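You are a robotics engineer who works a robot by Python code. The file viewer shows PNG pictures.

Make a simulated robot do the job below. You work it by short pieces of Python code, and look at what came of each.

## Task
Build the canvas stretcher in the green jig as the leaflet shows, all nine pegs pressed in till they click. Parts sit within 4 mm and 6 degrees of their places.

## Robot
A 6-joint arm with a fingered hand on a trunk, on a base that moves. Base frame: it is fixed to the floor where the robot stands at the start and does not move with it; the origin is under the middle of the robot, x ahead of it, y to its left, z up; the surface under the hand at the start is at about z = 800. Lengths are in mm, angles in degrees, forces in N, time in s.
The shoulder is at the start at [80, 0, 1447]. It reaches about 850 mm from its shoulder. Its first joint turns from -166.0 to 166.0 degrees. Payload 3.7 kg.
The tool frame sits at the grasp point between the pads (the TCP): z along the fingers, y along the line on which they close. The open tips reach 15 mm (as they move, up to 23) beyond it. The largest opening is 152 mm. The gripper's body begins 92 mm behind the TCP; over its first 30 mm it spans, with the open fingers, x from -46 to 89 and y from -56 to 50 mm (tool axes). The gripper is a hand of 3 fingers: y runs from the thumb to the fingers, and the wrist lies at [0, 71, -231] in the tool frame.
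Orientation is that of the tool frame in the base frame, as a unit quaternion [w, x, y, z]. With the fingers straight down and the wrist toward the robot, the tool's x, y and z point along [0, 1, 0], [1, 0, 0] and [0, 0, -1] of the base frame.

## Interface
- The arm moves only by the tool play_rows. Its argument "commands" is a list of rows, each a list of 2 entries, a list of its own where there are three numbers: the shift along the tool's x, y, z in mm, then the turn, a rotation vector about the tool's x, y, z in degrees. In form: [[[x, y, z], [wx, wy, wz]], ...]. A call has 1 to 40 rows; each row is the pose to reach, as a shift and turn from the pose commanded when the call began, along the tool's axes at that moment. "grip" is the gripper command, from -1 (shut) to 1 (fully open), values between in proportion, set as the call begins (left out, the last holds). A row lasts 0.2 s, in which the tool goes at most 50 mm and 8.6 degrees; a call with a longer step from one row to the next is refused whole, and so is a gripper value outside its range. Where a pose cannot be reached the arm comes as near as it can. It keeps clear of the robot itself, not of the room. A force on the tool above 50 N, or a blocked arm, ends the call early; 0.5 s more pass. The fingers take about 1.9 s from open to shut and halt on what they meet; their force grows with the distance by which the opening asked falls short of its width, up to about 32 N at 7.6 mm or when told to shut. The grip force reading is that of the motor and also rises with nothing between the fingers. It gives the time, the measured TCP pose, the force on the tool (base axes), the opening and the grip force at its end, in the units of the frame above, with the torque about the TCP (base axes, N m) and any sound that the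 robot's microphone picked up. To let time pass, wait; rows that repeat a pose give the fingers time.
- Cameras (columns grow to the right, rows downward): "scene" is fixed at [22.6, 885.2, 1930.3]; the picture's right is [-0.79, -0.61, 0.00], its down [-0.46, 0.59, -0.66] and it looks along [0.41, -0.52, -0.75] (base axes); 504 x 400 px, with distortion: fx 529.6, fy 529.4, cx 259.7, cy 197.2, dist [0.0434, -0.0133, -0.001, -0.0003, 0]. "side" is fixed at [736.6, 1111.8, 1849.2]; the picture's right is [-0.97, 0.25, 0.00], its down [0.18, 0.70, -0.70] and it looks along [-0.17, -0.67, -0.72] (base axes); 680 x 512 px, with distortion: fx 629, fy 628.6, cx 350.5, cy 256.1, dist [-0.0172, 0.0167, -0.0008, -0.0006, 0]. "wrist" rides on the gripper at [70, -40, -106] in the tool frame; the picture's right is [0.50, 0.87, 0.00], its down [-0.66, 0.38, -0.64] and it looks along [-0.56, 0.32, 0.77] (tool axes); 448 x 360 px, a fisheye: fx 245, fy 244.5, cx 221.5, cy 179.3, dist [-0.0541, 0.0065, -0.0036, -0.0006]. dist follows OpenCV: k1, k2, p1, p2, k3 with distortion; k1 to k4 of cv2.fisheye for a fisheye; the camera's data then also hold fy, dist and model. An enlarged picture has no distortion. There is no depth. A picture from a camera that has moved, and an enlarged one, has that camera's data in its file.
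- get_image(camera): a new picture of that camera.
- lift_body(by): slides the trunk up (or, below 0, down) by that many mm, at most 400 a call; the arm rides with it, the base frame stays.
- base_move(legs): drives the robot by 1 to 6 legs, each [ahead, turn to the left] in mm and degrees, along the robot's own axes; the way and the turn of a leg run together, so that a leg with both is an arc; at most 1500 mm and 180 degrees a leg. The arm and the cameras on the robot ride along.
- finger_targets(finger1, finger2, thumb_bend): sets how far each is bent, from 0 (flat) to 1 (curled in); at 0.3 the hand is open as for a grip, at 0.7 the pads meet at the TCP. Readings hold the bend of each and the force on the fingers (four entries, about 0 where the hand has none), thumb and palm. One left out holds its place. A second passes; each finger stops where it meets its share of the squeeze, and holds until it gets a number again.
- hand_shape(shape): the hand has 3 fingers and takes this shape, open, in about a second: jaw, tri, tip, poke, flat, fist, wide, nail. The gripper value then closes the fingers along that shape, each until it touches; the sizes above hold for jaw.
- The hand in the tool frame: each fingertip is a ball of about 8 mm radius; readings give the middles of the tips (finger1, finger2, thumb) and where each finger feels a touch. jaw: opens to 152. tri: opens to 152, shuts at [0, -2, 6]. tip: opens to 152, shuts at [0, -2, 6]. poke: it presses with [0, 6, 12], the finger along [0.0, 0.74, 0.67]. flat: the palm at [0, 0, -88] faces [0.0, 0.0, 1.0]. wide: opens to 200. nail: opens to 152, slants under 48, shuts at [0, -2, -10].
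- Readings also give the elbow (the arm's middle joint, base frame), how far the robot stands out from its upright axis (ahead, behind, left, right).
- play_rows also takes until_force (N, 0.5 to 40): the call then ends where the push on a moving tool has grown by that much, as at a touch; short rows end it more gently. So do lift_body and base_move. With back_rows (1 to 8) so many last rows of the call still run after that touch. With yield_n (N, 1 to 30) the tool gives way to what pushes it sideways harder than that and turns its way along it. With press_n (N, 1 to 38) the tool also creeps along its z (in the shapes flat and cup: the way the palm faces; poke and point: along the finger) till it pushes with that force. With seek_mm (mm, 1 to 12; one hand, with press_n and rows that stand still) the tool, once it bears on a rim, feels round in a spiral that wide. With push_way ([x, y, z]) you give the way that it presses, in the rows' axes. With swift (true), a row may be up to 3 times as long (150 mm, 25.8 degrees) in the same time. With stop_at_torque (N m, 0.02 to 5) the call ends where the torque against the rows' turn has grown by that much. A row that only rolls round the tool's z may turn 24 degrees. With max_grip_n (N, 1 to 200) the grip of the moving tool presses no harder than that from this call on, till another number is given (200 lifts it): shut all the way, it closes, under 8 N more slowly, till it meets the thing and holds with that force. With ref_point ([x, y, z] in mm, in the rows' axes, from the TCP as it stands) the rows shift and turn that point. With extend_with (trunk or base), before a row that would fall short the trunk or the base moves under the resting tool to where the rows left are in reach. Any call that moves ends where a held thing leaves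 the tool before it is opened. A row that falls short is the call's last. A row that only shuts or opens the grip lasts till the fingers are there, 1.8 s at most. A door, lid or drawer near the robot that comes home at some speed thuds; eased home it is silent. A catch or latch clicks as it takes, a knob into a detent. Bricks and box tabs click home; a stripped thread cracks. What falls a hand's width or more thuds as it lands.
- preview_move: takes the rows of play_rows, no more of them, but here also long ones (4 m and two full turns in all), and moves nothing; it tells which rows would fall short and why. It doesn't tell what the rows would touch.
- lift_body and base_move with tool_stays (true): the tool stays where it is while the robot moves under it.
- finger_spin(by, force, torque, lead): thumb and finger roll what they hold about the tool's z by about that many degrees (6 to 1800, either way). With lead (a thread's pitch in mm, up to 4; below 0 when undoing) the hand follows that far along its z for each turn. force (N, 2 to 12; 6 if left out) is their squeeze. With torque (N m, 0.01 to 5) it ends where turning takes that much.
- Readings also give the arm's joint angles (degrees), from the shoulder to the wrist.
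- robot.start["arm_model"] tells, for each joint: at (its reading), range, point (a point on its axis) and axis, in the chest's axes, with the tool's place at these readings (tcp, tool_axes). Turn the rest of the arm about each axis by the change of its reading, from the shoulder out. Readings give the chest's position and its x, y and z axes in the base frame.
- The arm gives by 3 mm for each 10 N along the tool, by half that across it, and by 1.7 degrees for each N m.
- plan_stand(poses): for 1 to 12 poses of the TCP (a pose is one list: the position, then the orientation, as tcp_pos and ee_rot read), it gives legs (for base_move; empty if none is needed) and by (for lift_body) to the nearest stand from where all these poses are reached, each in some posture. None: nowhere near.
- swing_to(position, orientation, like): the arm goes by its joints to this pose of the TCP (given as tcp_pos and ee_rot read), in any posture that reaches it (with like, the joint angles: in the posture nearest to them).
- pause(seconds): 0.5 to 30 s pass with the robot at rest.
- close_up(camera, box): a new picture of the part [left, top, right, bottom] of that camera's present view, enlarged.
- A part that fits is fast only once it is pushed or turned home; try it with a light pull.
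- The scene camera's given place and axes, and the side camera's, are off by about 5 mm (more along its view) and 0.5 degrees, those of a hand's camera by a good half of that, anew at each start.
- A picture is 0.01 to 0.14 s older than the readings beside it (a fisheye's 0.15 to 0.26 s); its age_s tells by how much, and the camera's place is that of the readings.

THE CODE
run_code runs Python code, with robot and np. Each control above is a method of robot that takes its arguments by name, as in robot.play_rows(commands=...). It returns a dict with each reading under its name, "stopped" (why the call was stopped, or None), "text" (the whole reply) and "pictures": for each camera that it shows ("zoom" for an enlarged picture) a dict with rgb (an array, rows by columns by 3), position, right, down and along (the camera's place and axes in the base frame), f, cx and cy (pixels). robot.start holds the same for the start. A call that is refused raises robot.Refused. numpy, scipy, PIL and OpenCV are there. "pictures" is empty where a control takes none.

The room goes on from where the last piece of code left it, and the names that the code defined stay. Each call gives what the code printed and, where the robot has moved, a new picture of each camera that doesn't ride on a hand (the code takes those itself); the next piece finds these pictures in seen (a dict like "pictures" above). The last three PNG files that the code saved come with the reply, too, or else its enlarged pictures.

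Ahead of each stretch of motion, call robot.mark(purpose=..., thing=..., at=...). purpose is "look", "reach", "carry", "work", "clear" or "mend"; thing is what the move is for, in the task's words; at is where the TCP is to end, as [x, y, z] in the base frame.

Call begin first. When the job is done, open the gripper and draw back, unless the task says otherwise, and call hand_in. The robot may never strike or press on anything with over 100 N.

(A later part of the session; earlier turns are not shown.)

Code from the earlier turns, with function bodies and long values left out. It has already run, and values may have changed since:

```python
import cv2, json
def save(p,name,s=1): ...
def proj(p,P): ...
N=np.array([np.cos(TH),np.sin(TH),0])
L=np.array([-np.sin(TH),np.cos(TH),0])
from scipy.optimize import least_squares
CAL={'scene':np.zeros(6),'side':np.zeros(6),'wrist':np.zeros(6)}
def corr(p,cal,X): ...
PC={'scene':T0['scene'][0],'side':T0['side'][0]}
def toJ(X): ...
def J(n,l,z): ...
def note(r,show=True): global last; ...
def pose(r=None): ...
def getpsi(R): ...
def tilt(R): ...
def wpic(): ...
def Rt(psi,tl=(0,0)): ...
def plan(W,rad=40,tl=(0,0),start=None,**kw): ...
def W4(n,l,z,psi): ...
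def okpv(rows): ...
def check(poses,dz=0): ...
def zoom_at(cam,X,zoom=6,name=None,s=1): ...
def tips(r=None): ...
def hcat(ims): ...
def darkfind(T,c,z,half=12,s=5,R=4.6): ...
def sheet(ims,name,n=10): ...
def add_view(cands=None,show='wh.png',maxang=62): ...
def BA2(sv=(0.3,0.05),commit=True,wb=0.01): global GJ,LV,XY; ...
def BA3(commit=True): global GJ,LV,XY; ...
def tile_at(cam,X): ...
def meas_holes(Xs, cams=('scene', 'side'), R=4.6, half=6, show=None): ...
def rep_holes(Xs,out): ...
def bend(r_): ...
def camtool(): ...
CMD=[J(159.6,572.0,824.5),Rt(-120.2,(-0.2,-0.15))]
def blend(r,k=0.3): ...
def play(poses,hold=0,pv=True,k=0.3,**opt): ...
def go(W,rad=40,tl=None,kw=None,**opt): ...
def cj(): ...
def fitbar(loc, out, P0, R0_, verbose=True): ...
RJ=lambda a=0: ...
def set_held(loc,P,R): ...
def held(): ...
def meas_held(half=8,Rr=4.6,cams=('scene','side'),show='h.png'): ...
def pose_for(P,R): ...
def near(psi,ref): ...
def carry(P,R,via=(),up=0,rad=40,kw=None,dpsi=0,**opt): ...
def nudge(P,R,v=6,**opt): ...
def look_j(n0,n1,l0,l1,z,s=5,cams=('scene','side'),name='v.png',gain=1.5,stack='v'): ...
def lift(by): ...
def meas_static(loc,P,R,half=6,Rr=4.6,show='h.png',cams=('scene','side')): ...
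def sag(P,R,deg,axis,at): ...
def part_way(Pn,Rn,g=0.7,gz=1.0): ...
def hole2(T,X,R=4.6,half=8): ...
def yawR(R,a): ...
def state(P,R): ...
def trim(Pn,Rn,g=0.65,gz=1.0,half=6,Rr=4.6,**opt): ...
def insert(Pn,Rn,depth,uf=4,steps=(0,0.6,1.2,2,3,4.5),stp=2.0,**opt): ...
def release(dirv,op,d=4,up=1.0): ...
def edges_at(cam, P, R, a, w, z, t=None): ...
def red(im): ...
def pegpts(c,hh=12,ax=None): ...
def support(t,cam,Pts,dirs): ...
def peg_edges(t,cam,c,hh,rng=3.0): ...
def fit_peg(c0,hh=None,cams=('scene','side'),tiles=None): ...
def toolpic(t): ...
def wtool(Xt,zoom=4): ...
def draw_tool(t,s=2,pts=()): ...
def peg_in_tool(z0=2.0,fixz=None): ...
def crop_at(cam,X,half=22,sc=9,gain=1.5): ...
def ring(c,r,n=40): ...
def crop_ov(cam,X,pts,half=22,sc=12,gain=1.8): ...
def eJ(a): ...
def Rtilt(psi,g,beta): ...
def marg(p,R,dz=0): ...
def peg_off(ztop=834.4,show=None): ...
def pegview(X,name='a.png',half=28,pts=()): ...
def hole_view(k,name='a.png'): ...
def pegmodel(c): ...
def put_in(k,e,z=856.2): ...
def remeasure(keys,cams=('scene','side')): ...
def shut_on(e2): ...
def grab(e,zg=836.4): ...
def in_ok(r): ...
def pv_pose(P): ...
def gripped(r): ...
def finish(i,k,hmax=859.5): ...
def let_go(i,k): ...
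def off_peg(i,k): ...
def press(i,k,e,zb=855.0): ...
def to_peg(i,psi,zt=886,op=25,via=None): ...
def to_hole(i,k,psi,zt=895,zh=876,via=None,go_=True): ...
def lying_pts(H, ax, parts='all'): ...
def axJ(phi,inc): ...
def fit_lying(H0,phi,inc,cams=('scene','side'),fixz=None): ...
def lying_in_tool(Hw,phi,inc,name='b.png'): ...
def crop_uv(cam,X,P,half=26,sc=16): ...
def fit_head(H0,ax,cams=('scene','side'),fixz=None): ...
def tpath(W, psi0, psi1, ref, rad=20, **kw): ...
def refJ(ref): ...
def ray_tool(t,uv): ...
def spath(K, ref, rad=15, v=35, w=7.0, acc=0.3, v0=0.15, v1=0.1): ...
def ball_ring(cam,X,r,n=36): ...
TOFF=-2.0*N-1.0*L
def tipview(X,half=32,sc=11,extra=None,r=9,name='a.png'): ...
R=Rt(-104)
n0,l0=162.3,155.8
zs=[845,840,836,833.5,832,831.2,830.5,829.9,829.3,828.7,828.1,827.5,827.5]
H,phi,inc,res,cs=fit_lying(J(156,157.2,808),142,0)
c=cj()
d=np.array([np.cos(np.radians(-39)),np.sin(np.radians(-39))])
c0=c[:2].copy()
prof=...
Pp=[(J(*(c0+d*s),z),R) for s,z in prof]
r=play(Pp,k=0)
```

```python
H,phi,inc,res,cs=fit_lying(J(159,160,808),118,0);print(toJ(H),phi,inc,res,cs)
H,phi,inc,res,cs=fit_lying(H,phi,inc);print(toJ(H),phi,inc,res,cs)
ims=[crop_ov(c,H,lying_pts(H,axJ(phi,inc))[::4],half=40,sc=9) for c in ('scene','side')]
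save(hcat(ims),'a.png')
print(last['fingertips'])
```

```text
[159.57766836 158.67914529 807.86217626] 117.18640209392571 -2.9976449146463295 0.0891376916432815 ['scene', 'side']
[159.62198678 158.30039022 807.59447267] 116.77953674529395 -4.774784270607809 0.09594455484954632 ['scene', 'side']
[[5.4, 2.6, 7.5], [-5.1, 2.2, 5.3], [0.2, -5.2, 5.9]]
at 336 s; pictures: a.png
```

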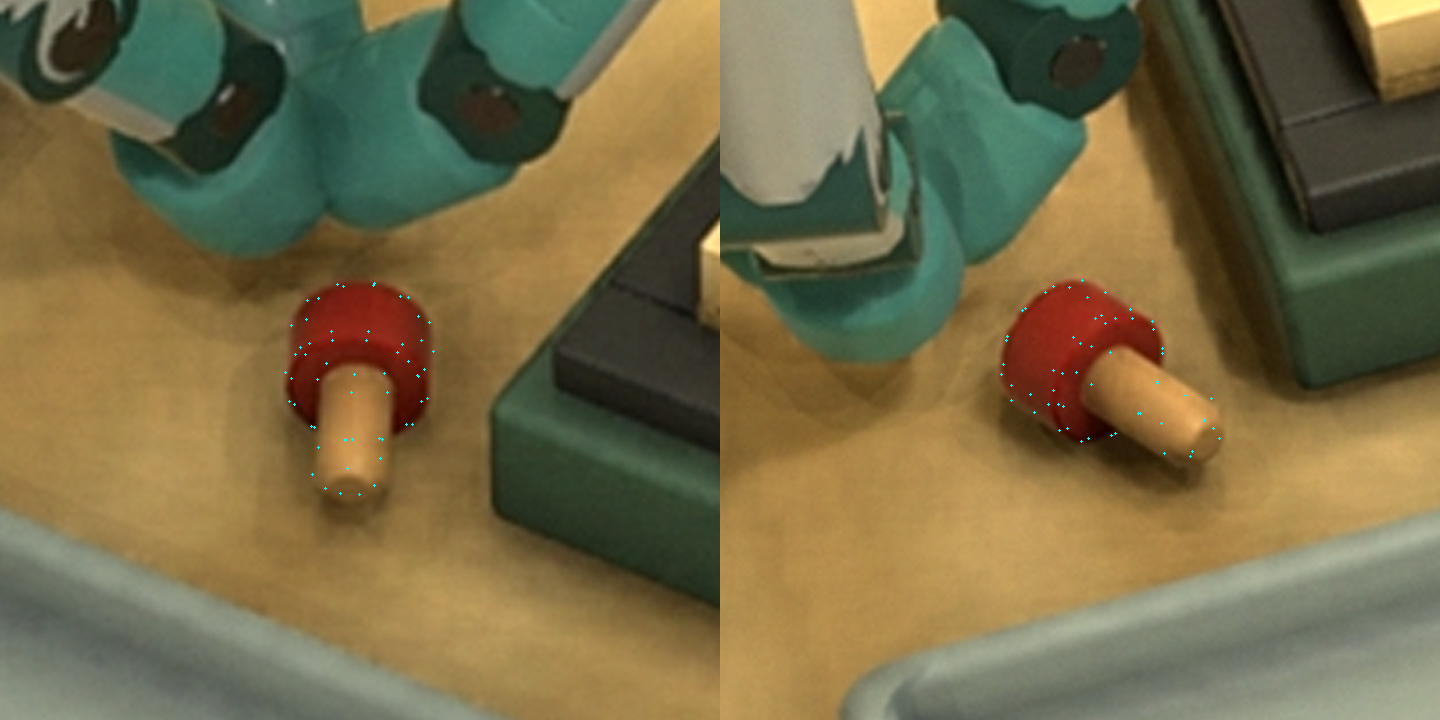

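```python
for g in (-120,0,120):
    print('g',g)
    for a in (60,90,120,150,180,210,240,270):
        print('  a',a,[[check([(J(0,133,856),Rtilt(a-g,g,b))],dz)[0] for dz in (-100,-50,0,50,105)] for b in (60,70,80)])
for psi in (-145,-155): print(psi,[check([(J(164,166,816),Rt(psi))],dz)[0] for dz in (-100,-50,0,50,105)])
```

```text
g -120
  a 60 [[15.4, 7.5, -0.6, -6.1, 8.2], [13.8, 4.8, -4.9, 1.2, -99], [11.6, 1.2, -4.8, -99, -99]]
  a 90 [[26.0, 29.4, 22.0, 13.2, 0.5], [31.6, 23.0, 13.6, 2.5, -1.9], [26.3, 16.4, 5.3, -7.9, 2.6]]
  a 120 [[14.0, 24.2, 32.5, 22.2, 10.6], [19.6, 30.5, 22.8, 14.6, 3.8], [27.0, 25.9, 20.4, -0.9, 16.3]]
  a 150 [[13.4, 23.7, 35.0, 44.4, 44.3], [18.1, 29.1, 40.1, 43.3, 38.4], [24.9, 36.8, 40.0, 39.7, 24.6]]
  a 180 [[-2.8, 4.0, 11.2, 18.7, 27.7], [2.8, 8.7, 15.0, 21.7, 25.5], [7.0, 11.9, 17.3, 23.5, 9.7]]
  a 210 [[-23.4, -16.2, -7.9, 1.7, 12.9], [-19.6, -12.9, -4.9, 5.2, -99], [-16.4, -10.1, -1.9, 6.0, -99]]
  a 240 [[-32.9, -23.3, -12.0, 3.8, -99], [-29.8, -19.7, -5.8, -99, -99], [-26.5, -14.4, -99, -99, -99]]
  a 270 [[-29.1, -16.5, -99, -99, -99], [-23.7, -99, -99, -99, -99], [-99, -99, -99, -99, -99]]
g 0
  a 60 [[-13.7, -14.2, -99, -99, -99], [-17.1, -99, -99, -99, -99], [-99, -99, -99, -99, -99]]
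  a 90 [[8.8, 6.9, 5.6, 2.6, -99], [5.8, 2.2, -1.0, -99, -99], [1.4, -4.7, -99, -99, -99]]
  a 120 [[37.0, 35.0, 32.5, 29.5, 4.0], [32.1, 28.1, 23.5, 10.5, -99], [25.9, 19.7, 12.2, -99, -99]]
  a 150 [[13.7, 18.5, 10.7, 5.8, 2.1], [11.4, 6.6, 3.5, 1.4, -99], [2.2, 0.3, -0.9, -1.3, -99]]
  a 180 [[33.3, 44.3, 44.8, 36.1, 9.7], [43.2, 39.3, 33.8, 16.5, -99], [36.1, 29.3, 20.2, -99, -99]]
  a 210 [[16.9, 15.0, 13.4, 12.1, -99], [13.7, 10.0, 6.3, -99, -99], [9.1, 3.2, -99, -99, -99]]
  a 240 [[-6.5, -8.0, -6.1, -99, -99], [-9.6, -12.5, -99, -99, -99], [-14.8, -99, -99, -99, -99]]
  a 270 [[-25.8, -99, -99, -99, -99], [-99, -99, -99, -99, -99], [-99, -99, -99, -99, -99]]
g 120
  a 60 [[-33.1, -22.6, -9.6, -99, -99], [-29.8, -17.8, -99, -99, -99], [-25.5, -99, -99, -99, -99]]
  a 90 [[-27.8, -20.0, -11.0, -0.2, 3.6], [-24.4, -16.9, -7.7, 4.7, -99], [-21.3, -13.9, -3.6, -99, -99]]
  a 120 [[-10.9, -4.2, 3.2, 11.2, 21.2], [-6.1, -0.2, 6.5, 14.0, 17.5], [-2.3, 2.8, 8.9, 16.2, 1.7]]
  a 150 [[16.0, 26.1, 33.8, 40.8, 48.3], [20.6, 31.4, 40.3, 45.9, 37.6], [27.3, 39.0, 43.9, 47.8, 21.5]]
  a 180 [[12.4, 22.8, 33.2, 23.4, 12.8], [17.6, 26.1, 15.9, 5.7, -5.1], [20.3, 10.5, 1.2, -2.1, 1.2]]
  a 210 [[21.1, 30.8, 32.5, 24.0, 10.7], [27.6, 30.4, 20.8, 9.1, -7.4], [31.4, 21.1, 9.5, -4.4, 10.4]]
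  a 240 [[21.8, 14.2, 6.2, -2.8, -0.2], [19.6, 10.8, 1.3, -6.0, 2.1], [16.8, 6.8, -4.6, 4.7, -99]]
  a 270 [[2.3, -6.0, -1.3, 9.5, -99], [1.2, -7.5, 4.1, -99, -99], [-1.1, -2.3, -99, -99, -99]]
-145 [27.9, 36.3, 31.6, 16.0, -99]
-155 [31.9, 36.6, 35.4, 19.6, 0.7]
at 336 s; pictures: none, as the robot has not moved
```

```python
W=[W4(177,147,851,-110),W4(163,165.5,851,-153),W4(163,165.5,836,-153)]
rows,Pp=plan(W,12,tilt(CMD[1]),start=tuple(CMD),v=30)
print(len(Pp),check(Pp))
for p,R_ in Pp: print(toJ(p).round(1),round(getpsi(R_),1))
print(okpv(rows))
```

```text
10 [8.9, 14.4, 19.8, 25.3, 30.4, 35.0, 38.6, 41.5, 41.9, 40.9]
[178.8 144.  835.3] -106.0
[177.2 146.5 844.7] -109.9
[175.2 149.3 848.6] -115.7
[172.9 152.4 850.4] -122.7
[170.6 155.4 851. ] -129.6
[168.4 158.4 850.8] -136.5
[166.1 161.4 849.7] -143.4
[164.3 163.7 847.2] -148.9
[163.2 165.3 842.5] -152.5
[163.  165.5 836. ] -153.0
True
at 336 s; pictures: scene, side
```

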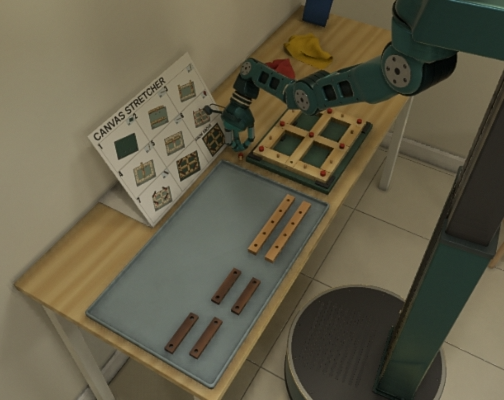

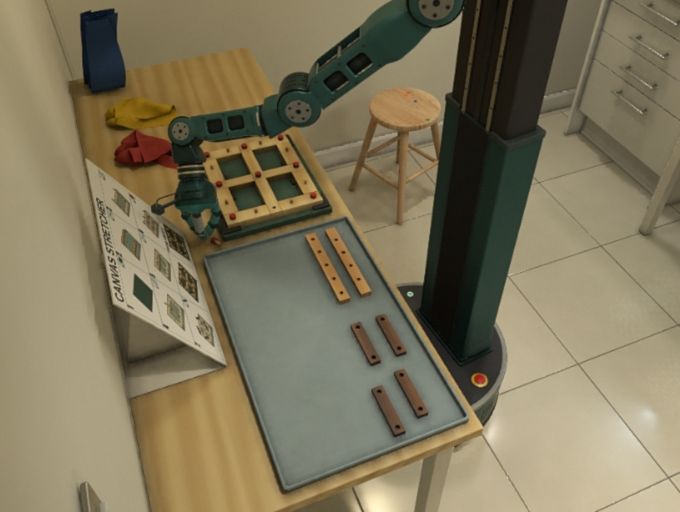

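```python
robot.mark(purpose='mend',thing='red peg lying on the table beside the jig',at=Pp[-1][0].round(1).tolist())
r=play(Pp,grip=-0.42)
print(r['fingertips'],toJ(tips()+TOFF).round(1))
tipview(J(160,165,825),r=9,half=50,sc=7)
save(wpic(),'c.png',2.4)
```

```text
t 338.5 J [163.48 166.79 837.1 ] psi -153.14 tilt [-0.13 -0.19] F [-0.5, -0.1, -0.1] M [0.01, -0.02, 0.02] open 44.2 grip 0.1 [0.0, 0.0, 0.0, 0.0, 0.1, 0.0] chest 1371.2 q [25.4, 22.6, 0.0, 74.4, 29.5, -69.4, 130.3] STOP None {"joints allow a turn about the tool's z of": [30.0, -80.0]}
   err [0.48 1.29 1.1 ]
[[26.4, 15.1, 6.0], [-26.0, 15.1, 6.3], [0.5, -30.5, 5.9]] [[160.  135.4 831.2]
 [136.3 182.1 830.7]
 [188.9 179.1 831.3]]
at 338 s; pictures: scene, side, a.png, c.png
```

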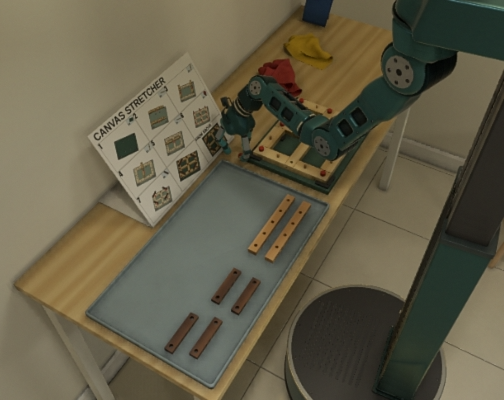

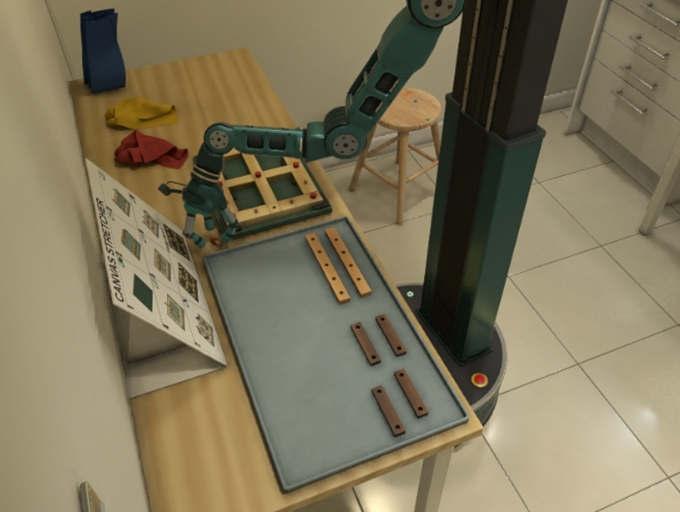

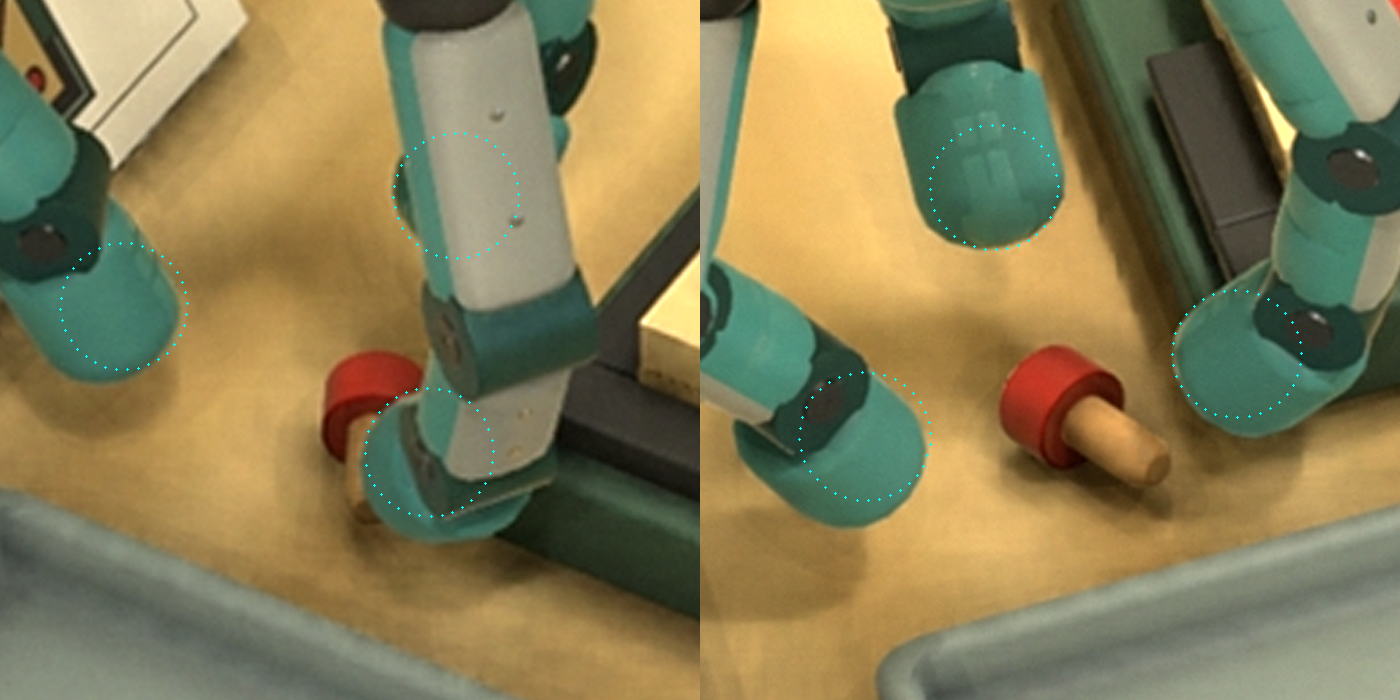

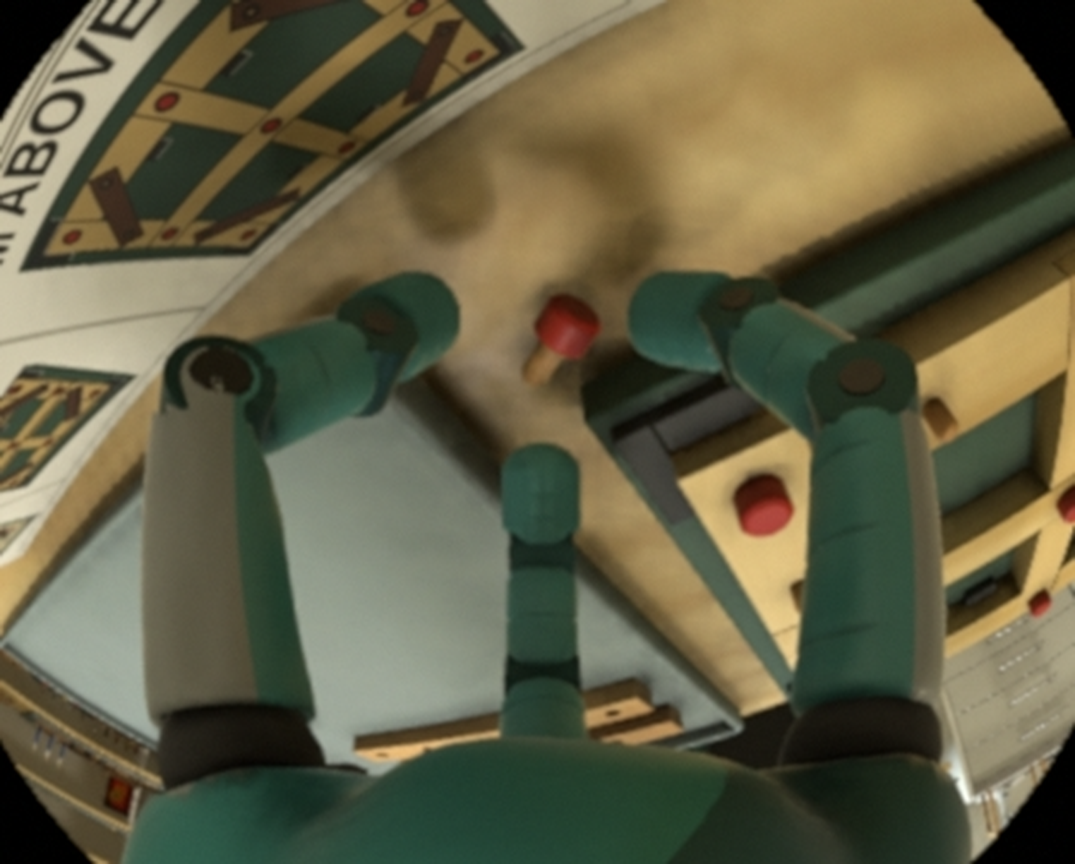

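```python
R=Rt(-153);c=cj();print(c)
n0,l0=163.3,165.9
Pp=[(J(n0,l0,z),R) for z in (832,827,823,820,818.3,817.3,816.7,816.7)]
robot.mark(purpose='mend',thing='red peg lying on the table beside the jig',at=Pp[-1][0].round(1).tolist())
r=play(Pp,until_force=2.5)
print(r['fingertips'],toJ(tips()+TOFF).round(1))
tipview(J(160,165,812),r=9,half=50,sc=7)
save(wpic(),'c.png',2.4)
```

```text
[ 163.1434253   165.8865059   836.33       -153.04188333]
t 340.3 J [162.26 164.53 815.6 ] psi -153.14 tilt [-0.13 -0.19] F [0.1, -0.7, -0.3] M [0.01, 0.03, 0.04] open 44.2 grip 0.1 [0.1, 0.1, 0.0, 0.0, 0.1, 0.1] chest 1371.2 q [25.6, 22.7, 0.0, 69.9, 30.6, -65.6, 127.5] STOP None {"joints allow a turn about the tool's z of": [30.0, -70.0]}
   err [-1.04 -1.37 -1.1 ]
[[26.4, 15.1, 6.0], [-26.0, 15.1, 6.3], [0.5, -30.5, 5.9]] [[158.7 133.1 809.7]
 [135.1 179.9 809.2]
 [187.7 176.9 809.8]]
at 340 s; pictures: scene, side, a.png, c.png
```

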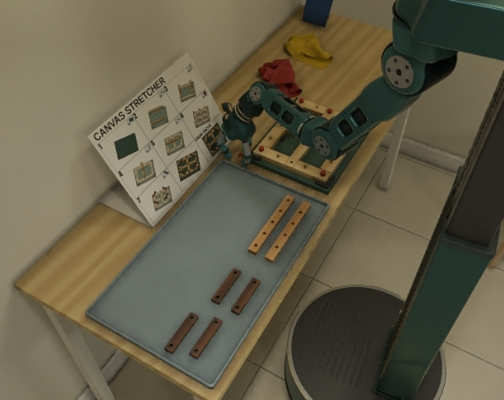

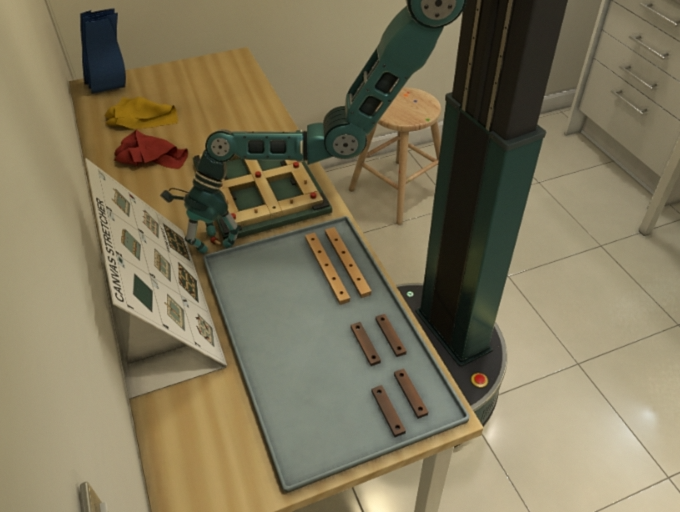

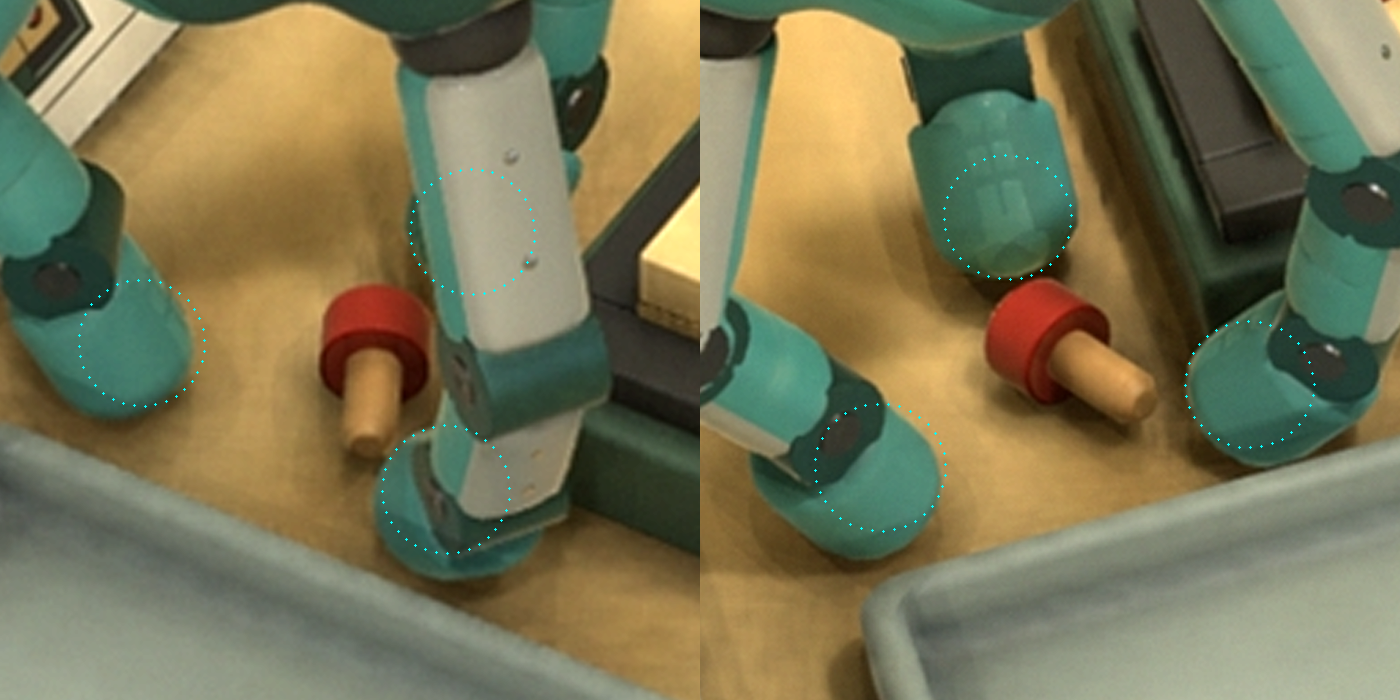

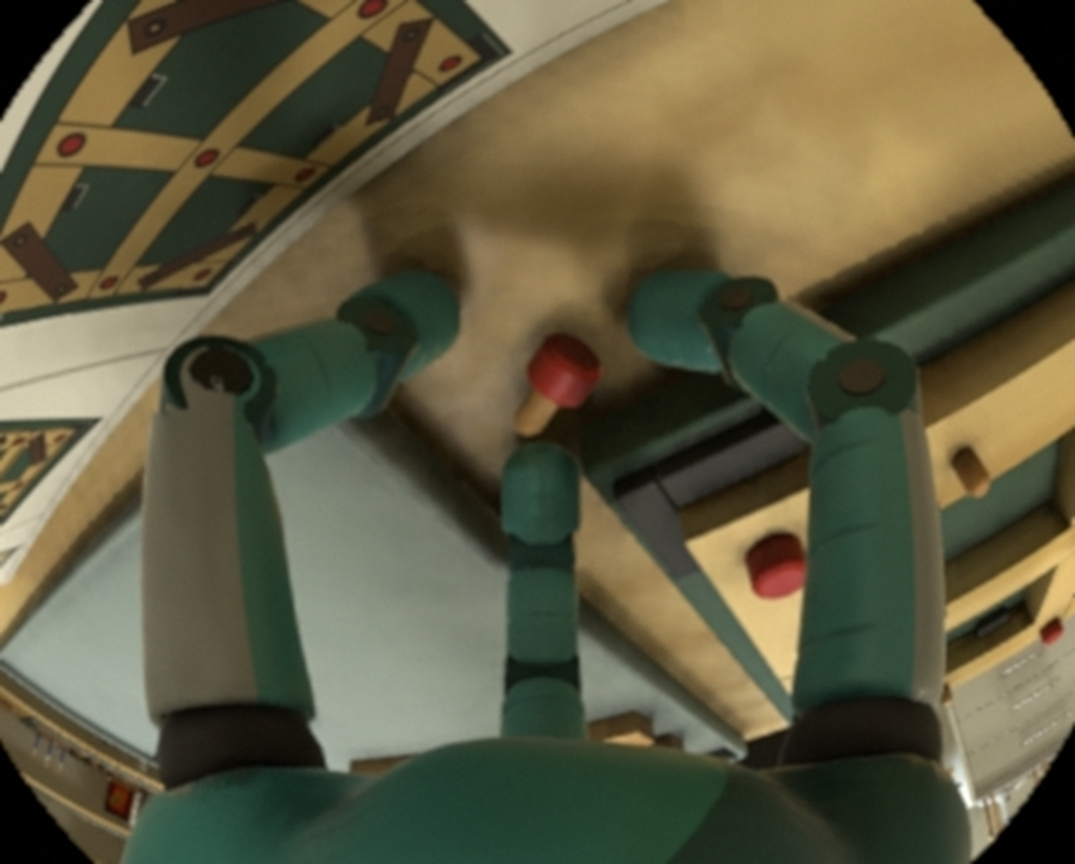

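```python
c=cj();print(c)
Pp=[(J(163.3+2.2*f,165.9+0.5*f,816.7),R) for f in (0.4,0.8,1,1,1,1)]
robot.mark(purpose='mend',thing='red peg lying on the table beside the jig',at=Pp[-1][0].round(1).tolist())
r=play(Pp,grip=-0.65,max_grip_n=3.5,k=0)
print(r['fingertips'],toJ(tips()+TOFF).round(1))
tipview(J(162,165,812),r=9,half=40,sc=9)
w=wpic();save(w['rgb'][100:260,140:310],'c.png',6)
```

```text
[ 162.9875313   165.49017641  816.37       -153.04188333]
t 341.7 J [164.5  166.14 817.2 ] psi -153.14 tilt [-0.13 -0.19] F [-0.1, -0.4, -0.5] M [0.01, -0.01, 0.02] open 25.5 grip 0.0 [0.0, 0.0, 0.0, 0.0, 0.1, 0.1] chest 1371.2 q [25.3, 23.0, 0.0, 69.5, 30.5, -65.4, 127.8] STOP None {'mean force': [0.0, -0.24, -0.04], "joints allow a turn about the tool's z of": [30.0, -70.0]}
   err [-1.   -0.26  0.5 ]
[[17.0, 10.8, 5.9], [-18.2, 10.3, 5.5], [0.1, -20.6, 6.2]] [[160.6 145.1 811.3]
 [145.1 176.7 811.6]
 [180.9 174.3 811. ]]
at 342 s; pictures: scene, side, a.png, c.png
```

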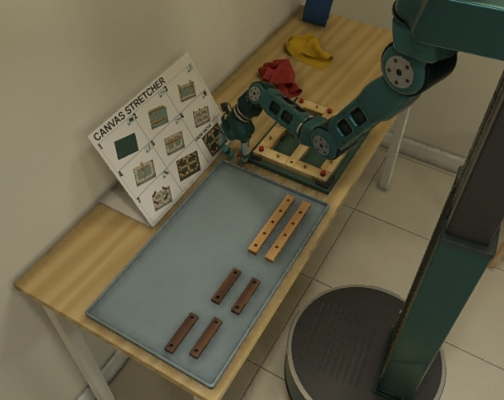

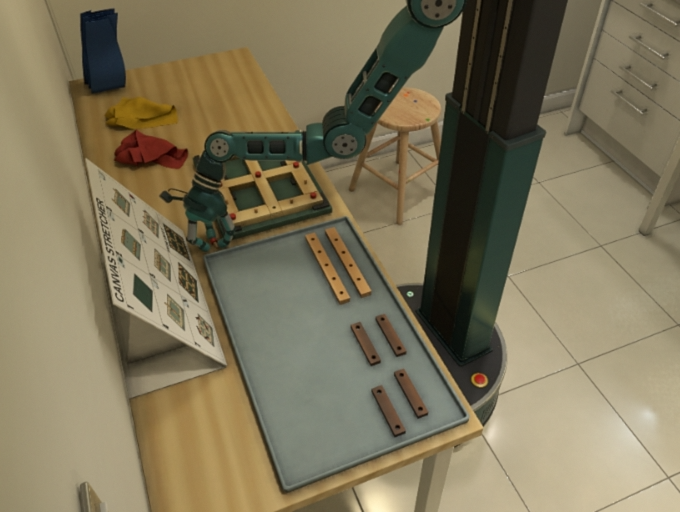

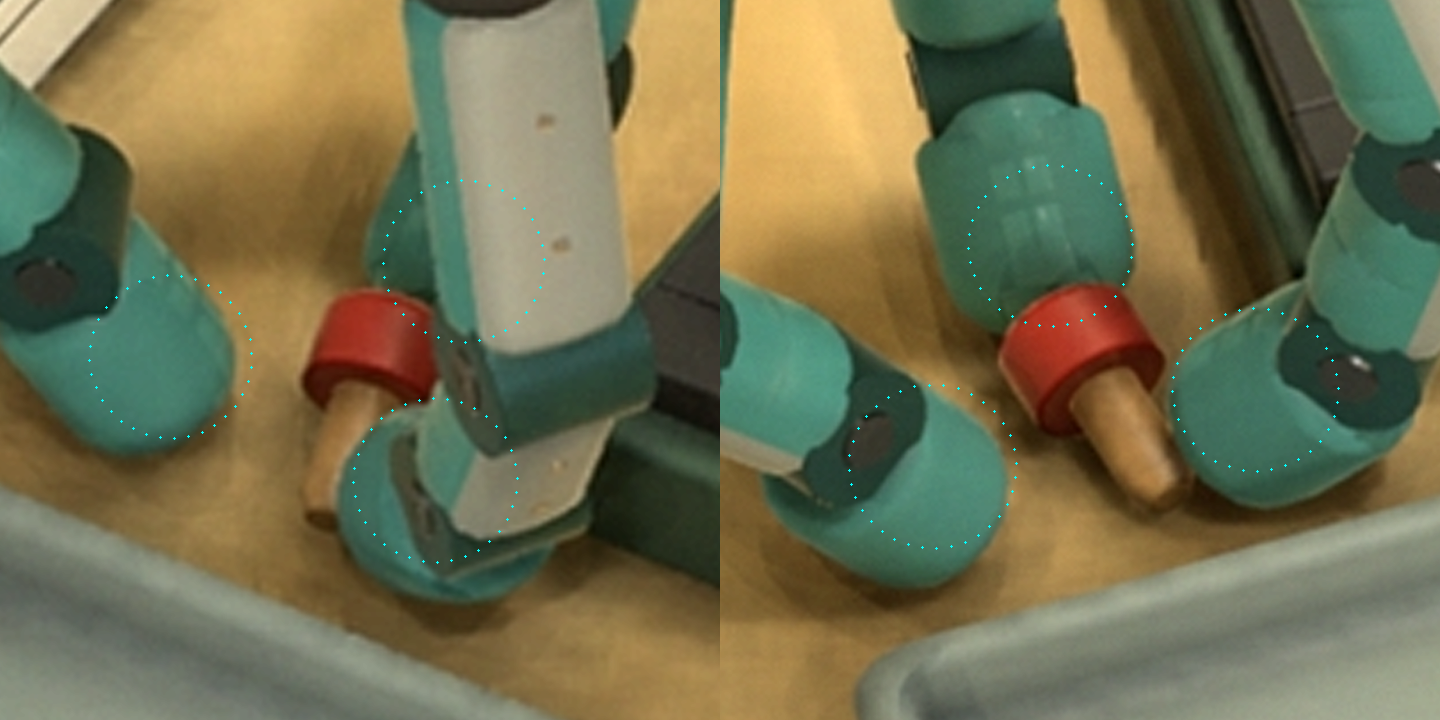

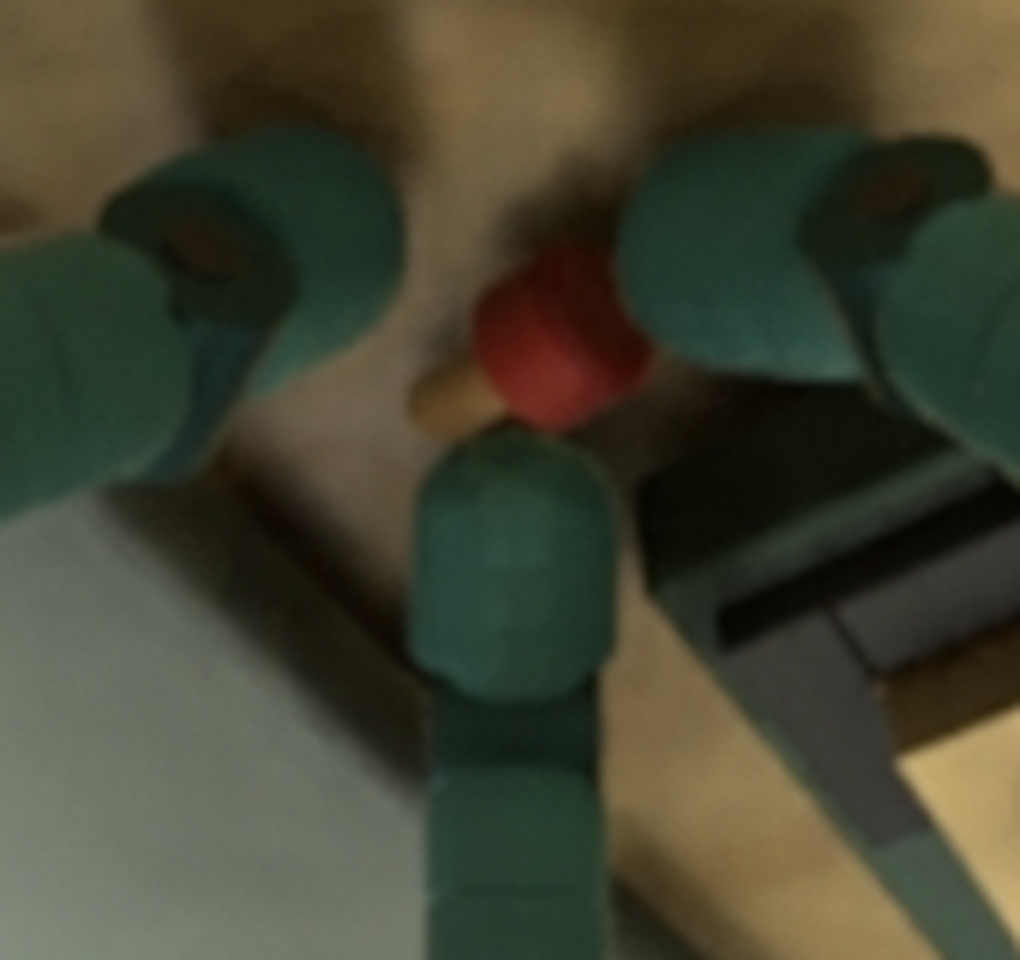

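```python
for ph0,in0 in ((100,18),(95,10)):
    H,phi,inc,res,cs=fit_lying(J(160,159,809),ph0,in0);print(toJ(H),phi,inc,res,cs)
ims=[crop_ov(c,H,lying_pts(H,axJ(phi,inc))[::4],half=30,sc=12) for c in ('scene','side')]
save(hcat(ims),'a.png')
```

```text
[161.44210781 161.34991682 808.92227692] 102.03695927557968 9.406347565565778 0.2118084602976562 ['scene', 'side']
[161.43889534 161.27308225 808.88079219] 102.23965529120251 9.436661172942362 0.20102004949696178 ['scene', 'side']
at 342 s; pictures: a.png
```

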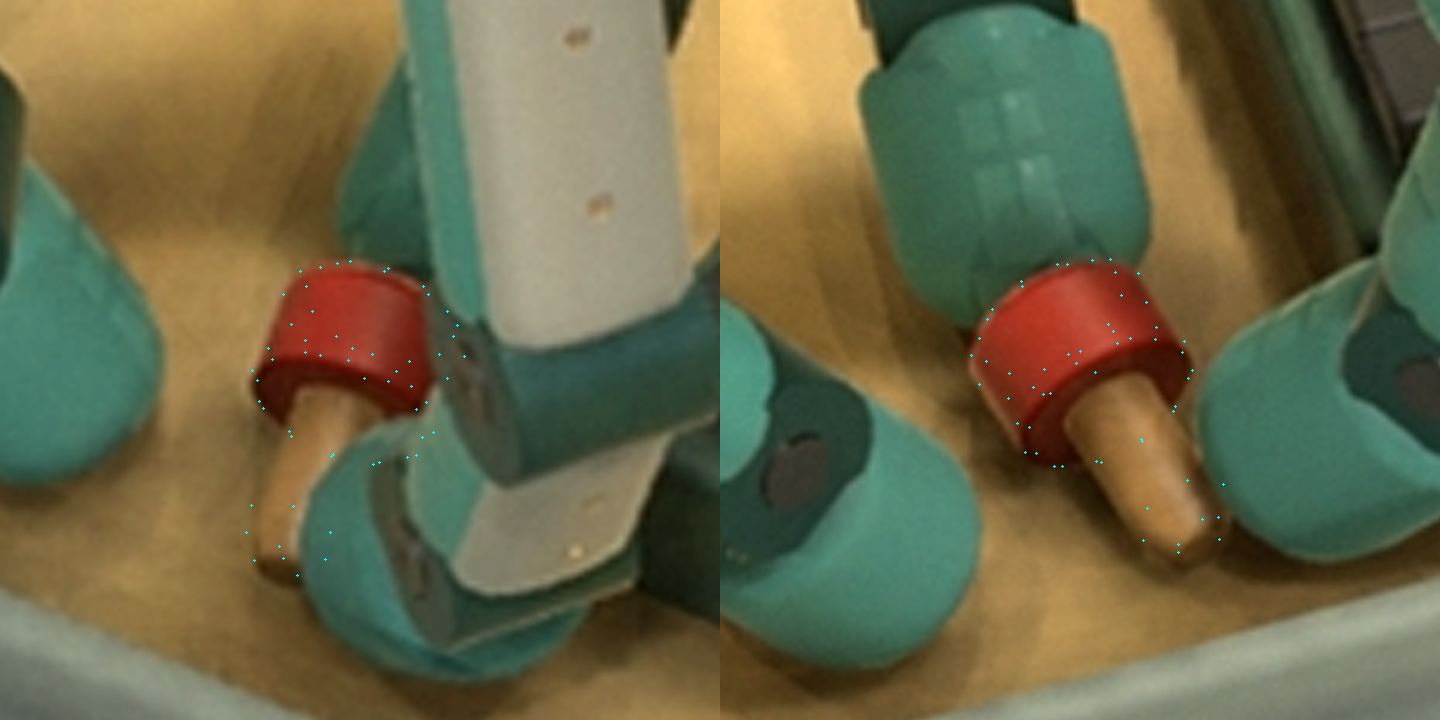

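```python
Pp=[(CMD[0].copy(),R)]
robot.mark(purpose='mend',thing='red peg lying on the table beside the jig',at=Pp[-1][0].round(1).tolist())
r=play(Pp,hold=5,grip=-1,max_grip_n=4,k=0)
print(r['fingertips'],r.get('touch'),toJ(tips()+TOFF).round(1))
H,phi,inc,res,cs=fit_lying(J(162.5,162.5,809),96,16);print(toJ(H),phi,inc,res,cs)
ims=[crop_ov(c,H,lying_pts(H,axJ(phi,inc))[::4],half=30,sc=12) for c in ('scene','side')]
save(hcat(ims),'a.png')
print(lying_in_tool(H-TOFF,phi,inc));print(r['text'])
```

```text
t 343.7 J [164.3  166.17 817.2 ] psi -153.14 tilt [-0.13 -0.19] F [-0.6, 0.6, -0.3] M [-0.01, 0.02, -0.04] open 12.6 grip 4.6 [3.5, 3.9, 0.0, 0.1, 3.3, 0.1] chest 1371.2 q [25.3, 23.0, 0.0, 69.5, 30.5, -65.4, 127.8] STOP None {'mean force': [-0.11, 0.08, 0.04], 'touch': [[7.2, 5.3, 6.9], [-6.2, 5.1, 6.6], [0.0, -6.9, 5.7]], "joints allow a turn about the tool's z of": [30.0, -70.0]}
   err [-1.2  -0.23  0.5 ]
[[13.1, 7.4, 5.6], [-12.3, 7.2, 6.2], [0.6, -13.6, 6.7]] [[7.2, 5.3, 6.9], [-6.2, 5.1, 6.6], [0.0, -6.9, 5.7]] [[161.6 150.1 811.6]
 [150.3 172.9 810.9]
 [174.7 170.8 810.5]]
[162.42437824 164.40538588 813.68552642] 106.03821112836411 18.363170245896054 0.36507005889582644 ['scene', 'side']
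[0.72529183 0.24217847 3.51662203]
time: 343.7
tcp_pos: [780.9, 2.6, 817.2]
ee_rot: [0.0, 0.886, -0.464, 0.002]
contact_force: [-0.6, 0.6, -0.3]
mean force: [-0.11, 0.08, 0.04]
moment: [-0.01, 0.02, -0.04]
opening: 12.6
finger_force: 4.6
shape: jaw
bend: [0.67, 0.67, 0.67]
finger forces: [3.5, 3.9, 0.0, 0.1, 3.3, 0.1]
fingertips: [[13.1, 7.4, 5.6], [-12.3, 7.2, 6.2], [0.6, -13.6, 6.7]]
touch: [[7.2, 5.3, 6.9], [-6.2, 5.1, 6.6], [0.0, -6.9, 5.7]]
joint angles: [25.3, 23.0, 0.0, 69.5, 30.5, -65.4, 127.8]
elbow: [466.5, 14.7, 1071.5]
joints allow a turn about the tool's z of: [30.0, -70.0]
trunk travel left (down, up): [-732.0, 108.0]
robot x, y, heading: [223.7, 26.9, 14.0]
stands out: [621.0, 268.0, 304.0, 304.0]
chest position: [224.5, 27.1, 1371.2]
chest axes: [[0.97, 0.2432, 0.0], [-0.2432, 0.97, 0.0], [0.0, 0.0, 1.0]]
at 344 s; pictures: scene, side, a.png, b.png
```

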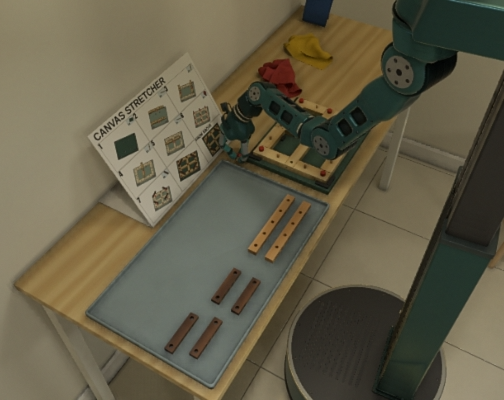

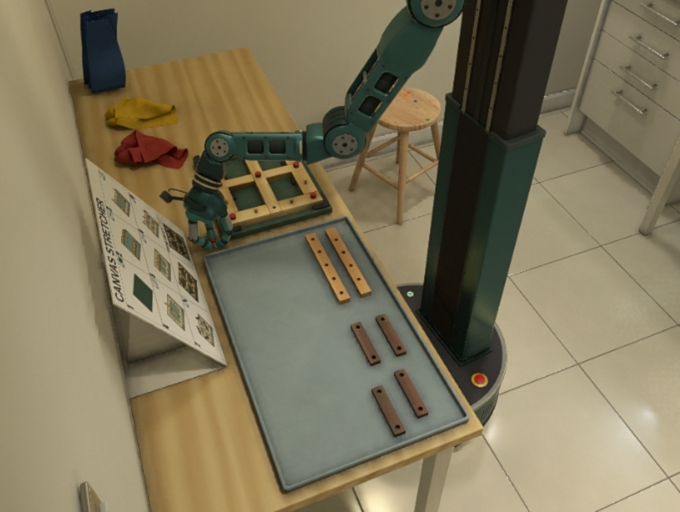

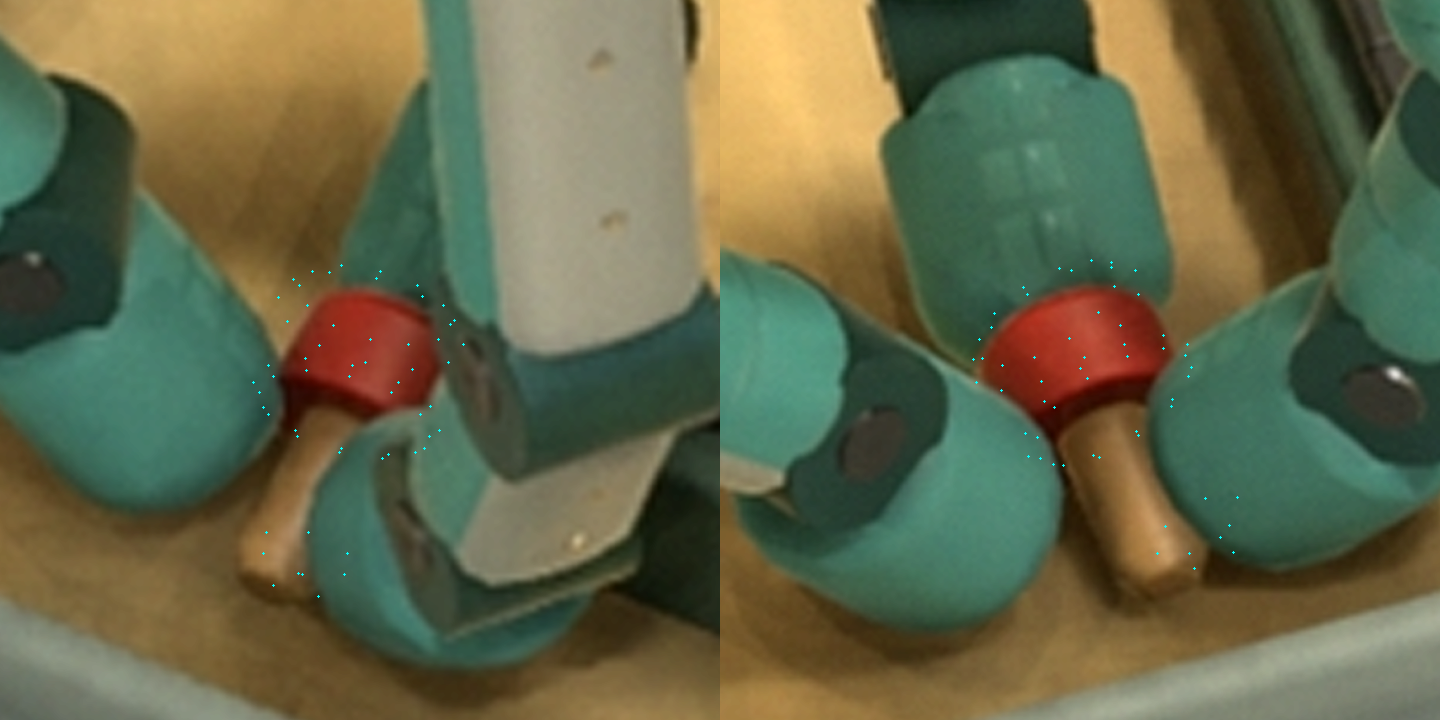

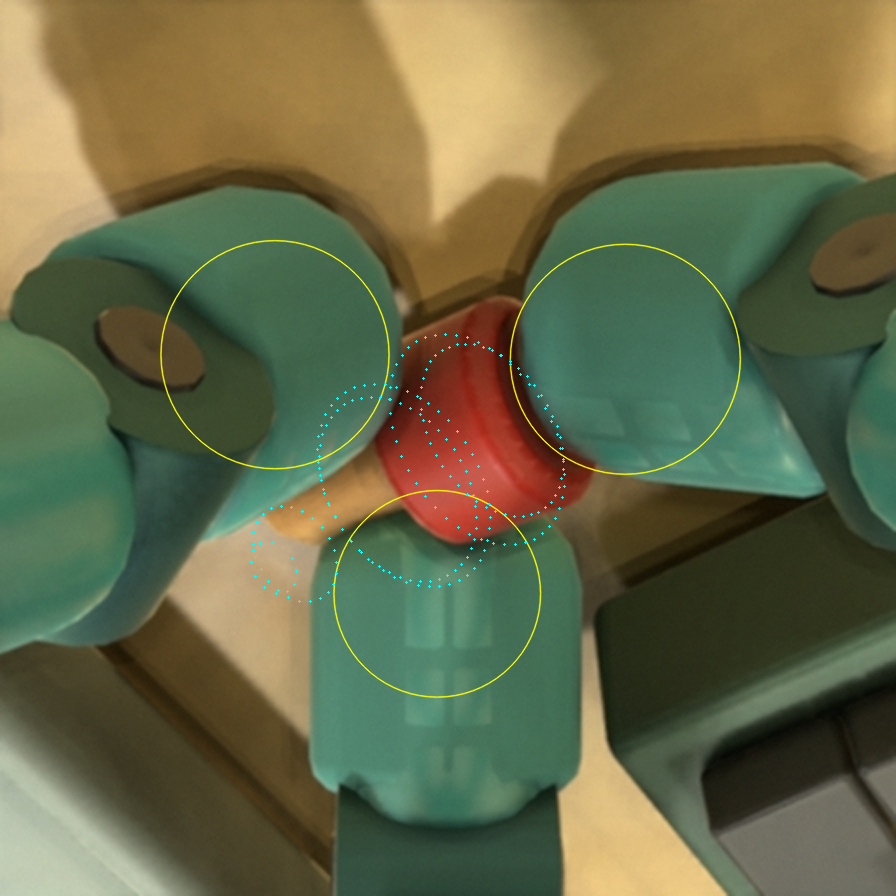

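```python
from scipy.spatial import ConvexHull
class Crop:
    def __init__(s,cam,X,half=24,sc=15,gain=1.8):
        s.cam=cam;z=s.z=zoom_at(cam,X);Xn=corr(z,CAL[cam],np.atleast_2d(X));s.uv=proj(z,Xn)[0];s.k=z['f']/((Xn[0]-z['position'])@z['along']);s.n=int(2*half*sc);s.sc=sc
        g=(np.arange(s.n)-(s.n-1)/2)/sc*s.k;gx,gy=np.meshgrid(s.uv[0]+g,s.uv[1]+g)
        s.im=np.clip(cv2.remap(z['rgb'],np.float32(gx),np.float32(gy),cv2.INTER_CUBIC)*gain,0,255).astype(np.uint8)
    def px(s,X): return (proj(s.z,corr(s.z,CAL[s.cam],np.atleast_2d(X)))-s.uv)*s.sc/s.k+(s.n-1)/2
    def ov(s,pts,col=(0,255,255)):
        im=s.im.copy()
        for a,b in s.px(pts): cv2.circle(im,(int(round(a)),int(round(b))),1,col,-1)
        return im
def rgp(H,ax,s,r,n=48):
    a=np.cross(ax,[0.3,0.9,0.2]);a/=np.linalg.norm(a);b=np.cross(ax,a);t=np.linspace(0,2*np.pi,n,endpoint=False)
    return H+ax*s+r*(np.cos(t)[:,None]*a+np.sin(t)[:,None]*b)
def hulld(P2,Q):
    e=ConvexHull(P2).equations;return (np.array(Q,float)@e[:,:2].T+e[:,2]).max(1)
def peg_res(C,picks,H,ax):
    out=[]
    for c,pk in zip(C,picks):
        M={'head':lambda:np.vstack([rgp(H,ax,-5.25,6.5),rgp(H,ax,-3.75,8),rgp(H,ax,4.5,8),rgp(H,ax,5.25,7.3)]),'rear':lambda:rgp(H,ax,4.8,7.8),'front':lambda:rgp(H,ax,-4.4,7.5),'shaft':lambda:np.vstack([rgp(H,ax,2,4),rgp(H,ax,18.5,4),rgp(H,ax,21.5,2.4)])}
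        for k_,Q in pk.items(): out.append(hulld(c.px(M[k_]()),Q)/c.sc)
    return np.concatenate(out)
def fit_picks(C,picks,H0,ax0):
    a=np.cross(ax0,[0.3,0.9,0.2]);a/=np.linalg.norm(a);b=np.cross(ax0,a)
    def un(x): v=ax0+x[3]*a/20+x[4]*b/20;return H0+x[:3],v/np.linalg.norm(v)
    s=least_squares(lambda x:np.r_[peg_res(C,picks,*un(x)),x*0.01],np.zeros(5),loss='soft_l1',f_scale=0.3,diff_step=None)
    H,ax=un(s.x);print('H',toJ(H).round(2),'phi %.1f inc %.1f'%(np.degrees(np.arctan2(ax@L,ax@N)),np.degrees(np.arcsin(-ax[2]))),'tip',toJ(H+21.5*ax).round(2),'res',s.fun[:-5].round(1))
    return H,ax
def peg_out(H,ax): return np.vstack([rgp(H,ax,-5.25,6.5,24),rgp(H,ax,-3.75,8,32),rgp(H,ax,4.8,7.8,32),rgp(H,ax,12,4,12),rgp(H,ax,18.5,4,16),rgp(H,ax,21.5,2.4,10)])
C=[Crop(c,H,30,12) for c in ('scene','side')]
picks=[dict(head=[(325,297),(350,287),(385,292),(415,305),(305,325),(290,360)],rear=[(285,378),(310,378),(345,388),(375,410)],shaft=[(300,425),(275,475),(250,525),(245,580),(270,600)]),
       dict(head=[(270,350),(300,312),(350,290),(400,287),(435,310),(450,345)],rear=[(335,412),(370,390),(410,378)],shaft=[(345,455),(370,510),(395,560),(425,597),(460,595),(485,570)])]
Hh,axh=fit_picks(C,picks,J(162.5,162.5,809),axJ(96,18))
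save(hcat([c.ov(peg_out(Hh,axh)) for c in C]),'a.png')
p,R_=pose();Ht=R_.T@(Hh-TOFF-p);at=R_.T@axh;print(Ht,at)
save(draw_tool(wtool(Ht),2,peg_out(Ht,at)),'b.png')
```

```text
H [162.2  162.17 808.78] phi 95.3 inc 16.2 tip [160.28 182.72 802.77] res [-0.1  0.3  0.1  0.  -0.3 -0.5  0.1  0.  -0.1 -0.7  0.3  0.2  0.2 -0.1
 -0.7 -0.2  0.  -0.   0.2 -0.2 -0.3 -0.6 -0.4 -0.3 -0.1 -0.1 -0.3 -0.1
 -0.6 -0.2]
[2.60278755 1.46403907 8.42643889] [-0.89412165 -0.35197178  0.27687964]
at 344 s; pictures: a.png, b.png
```

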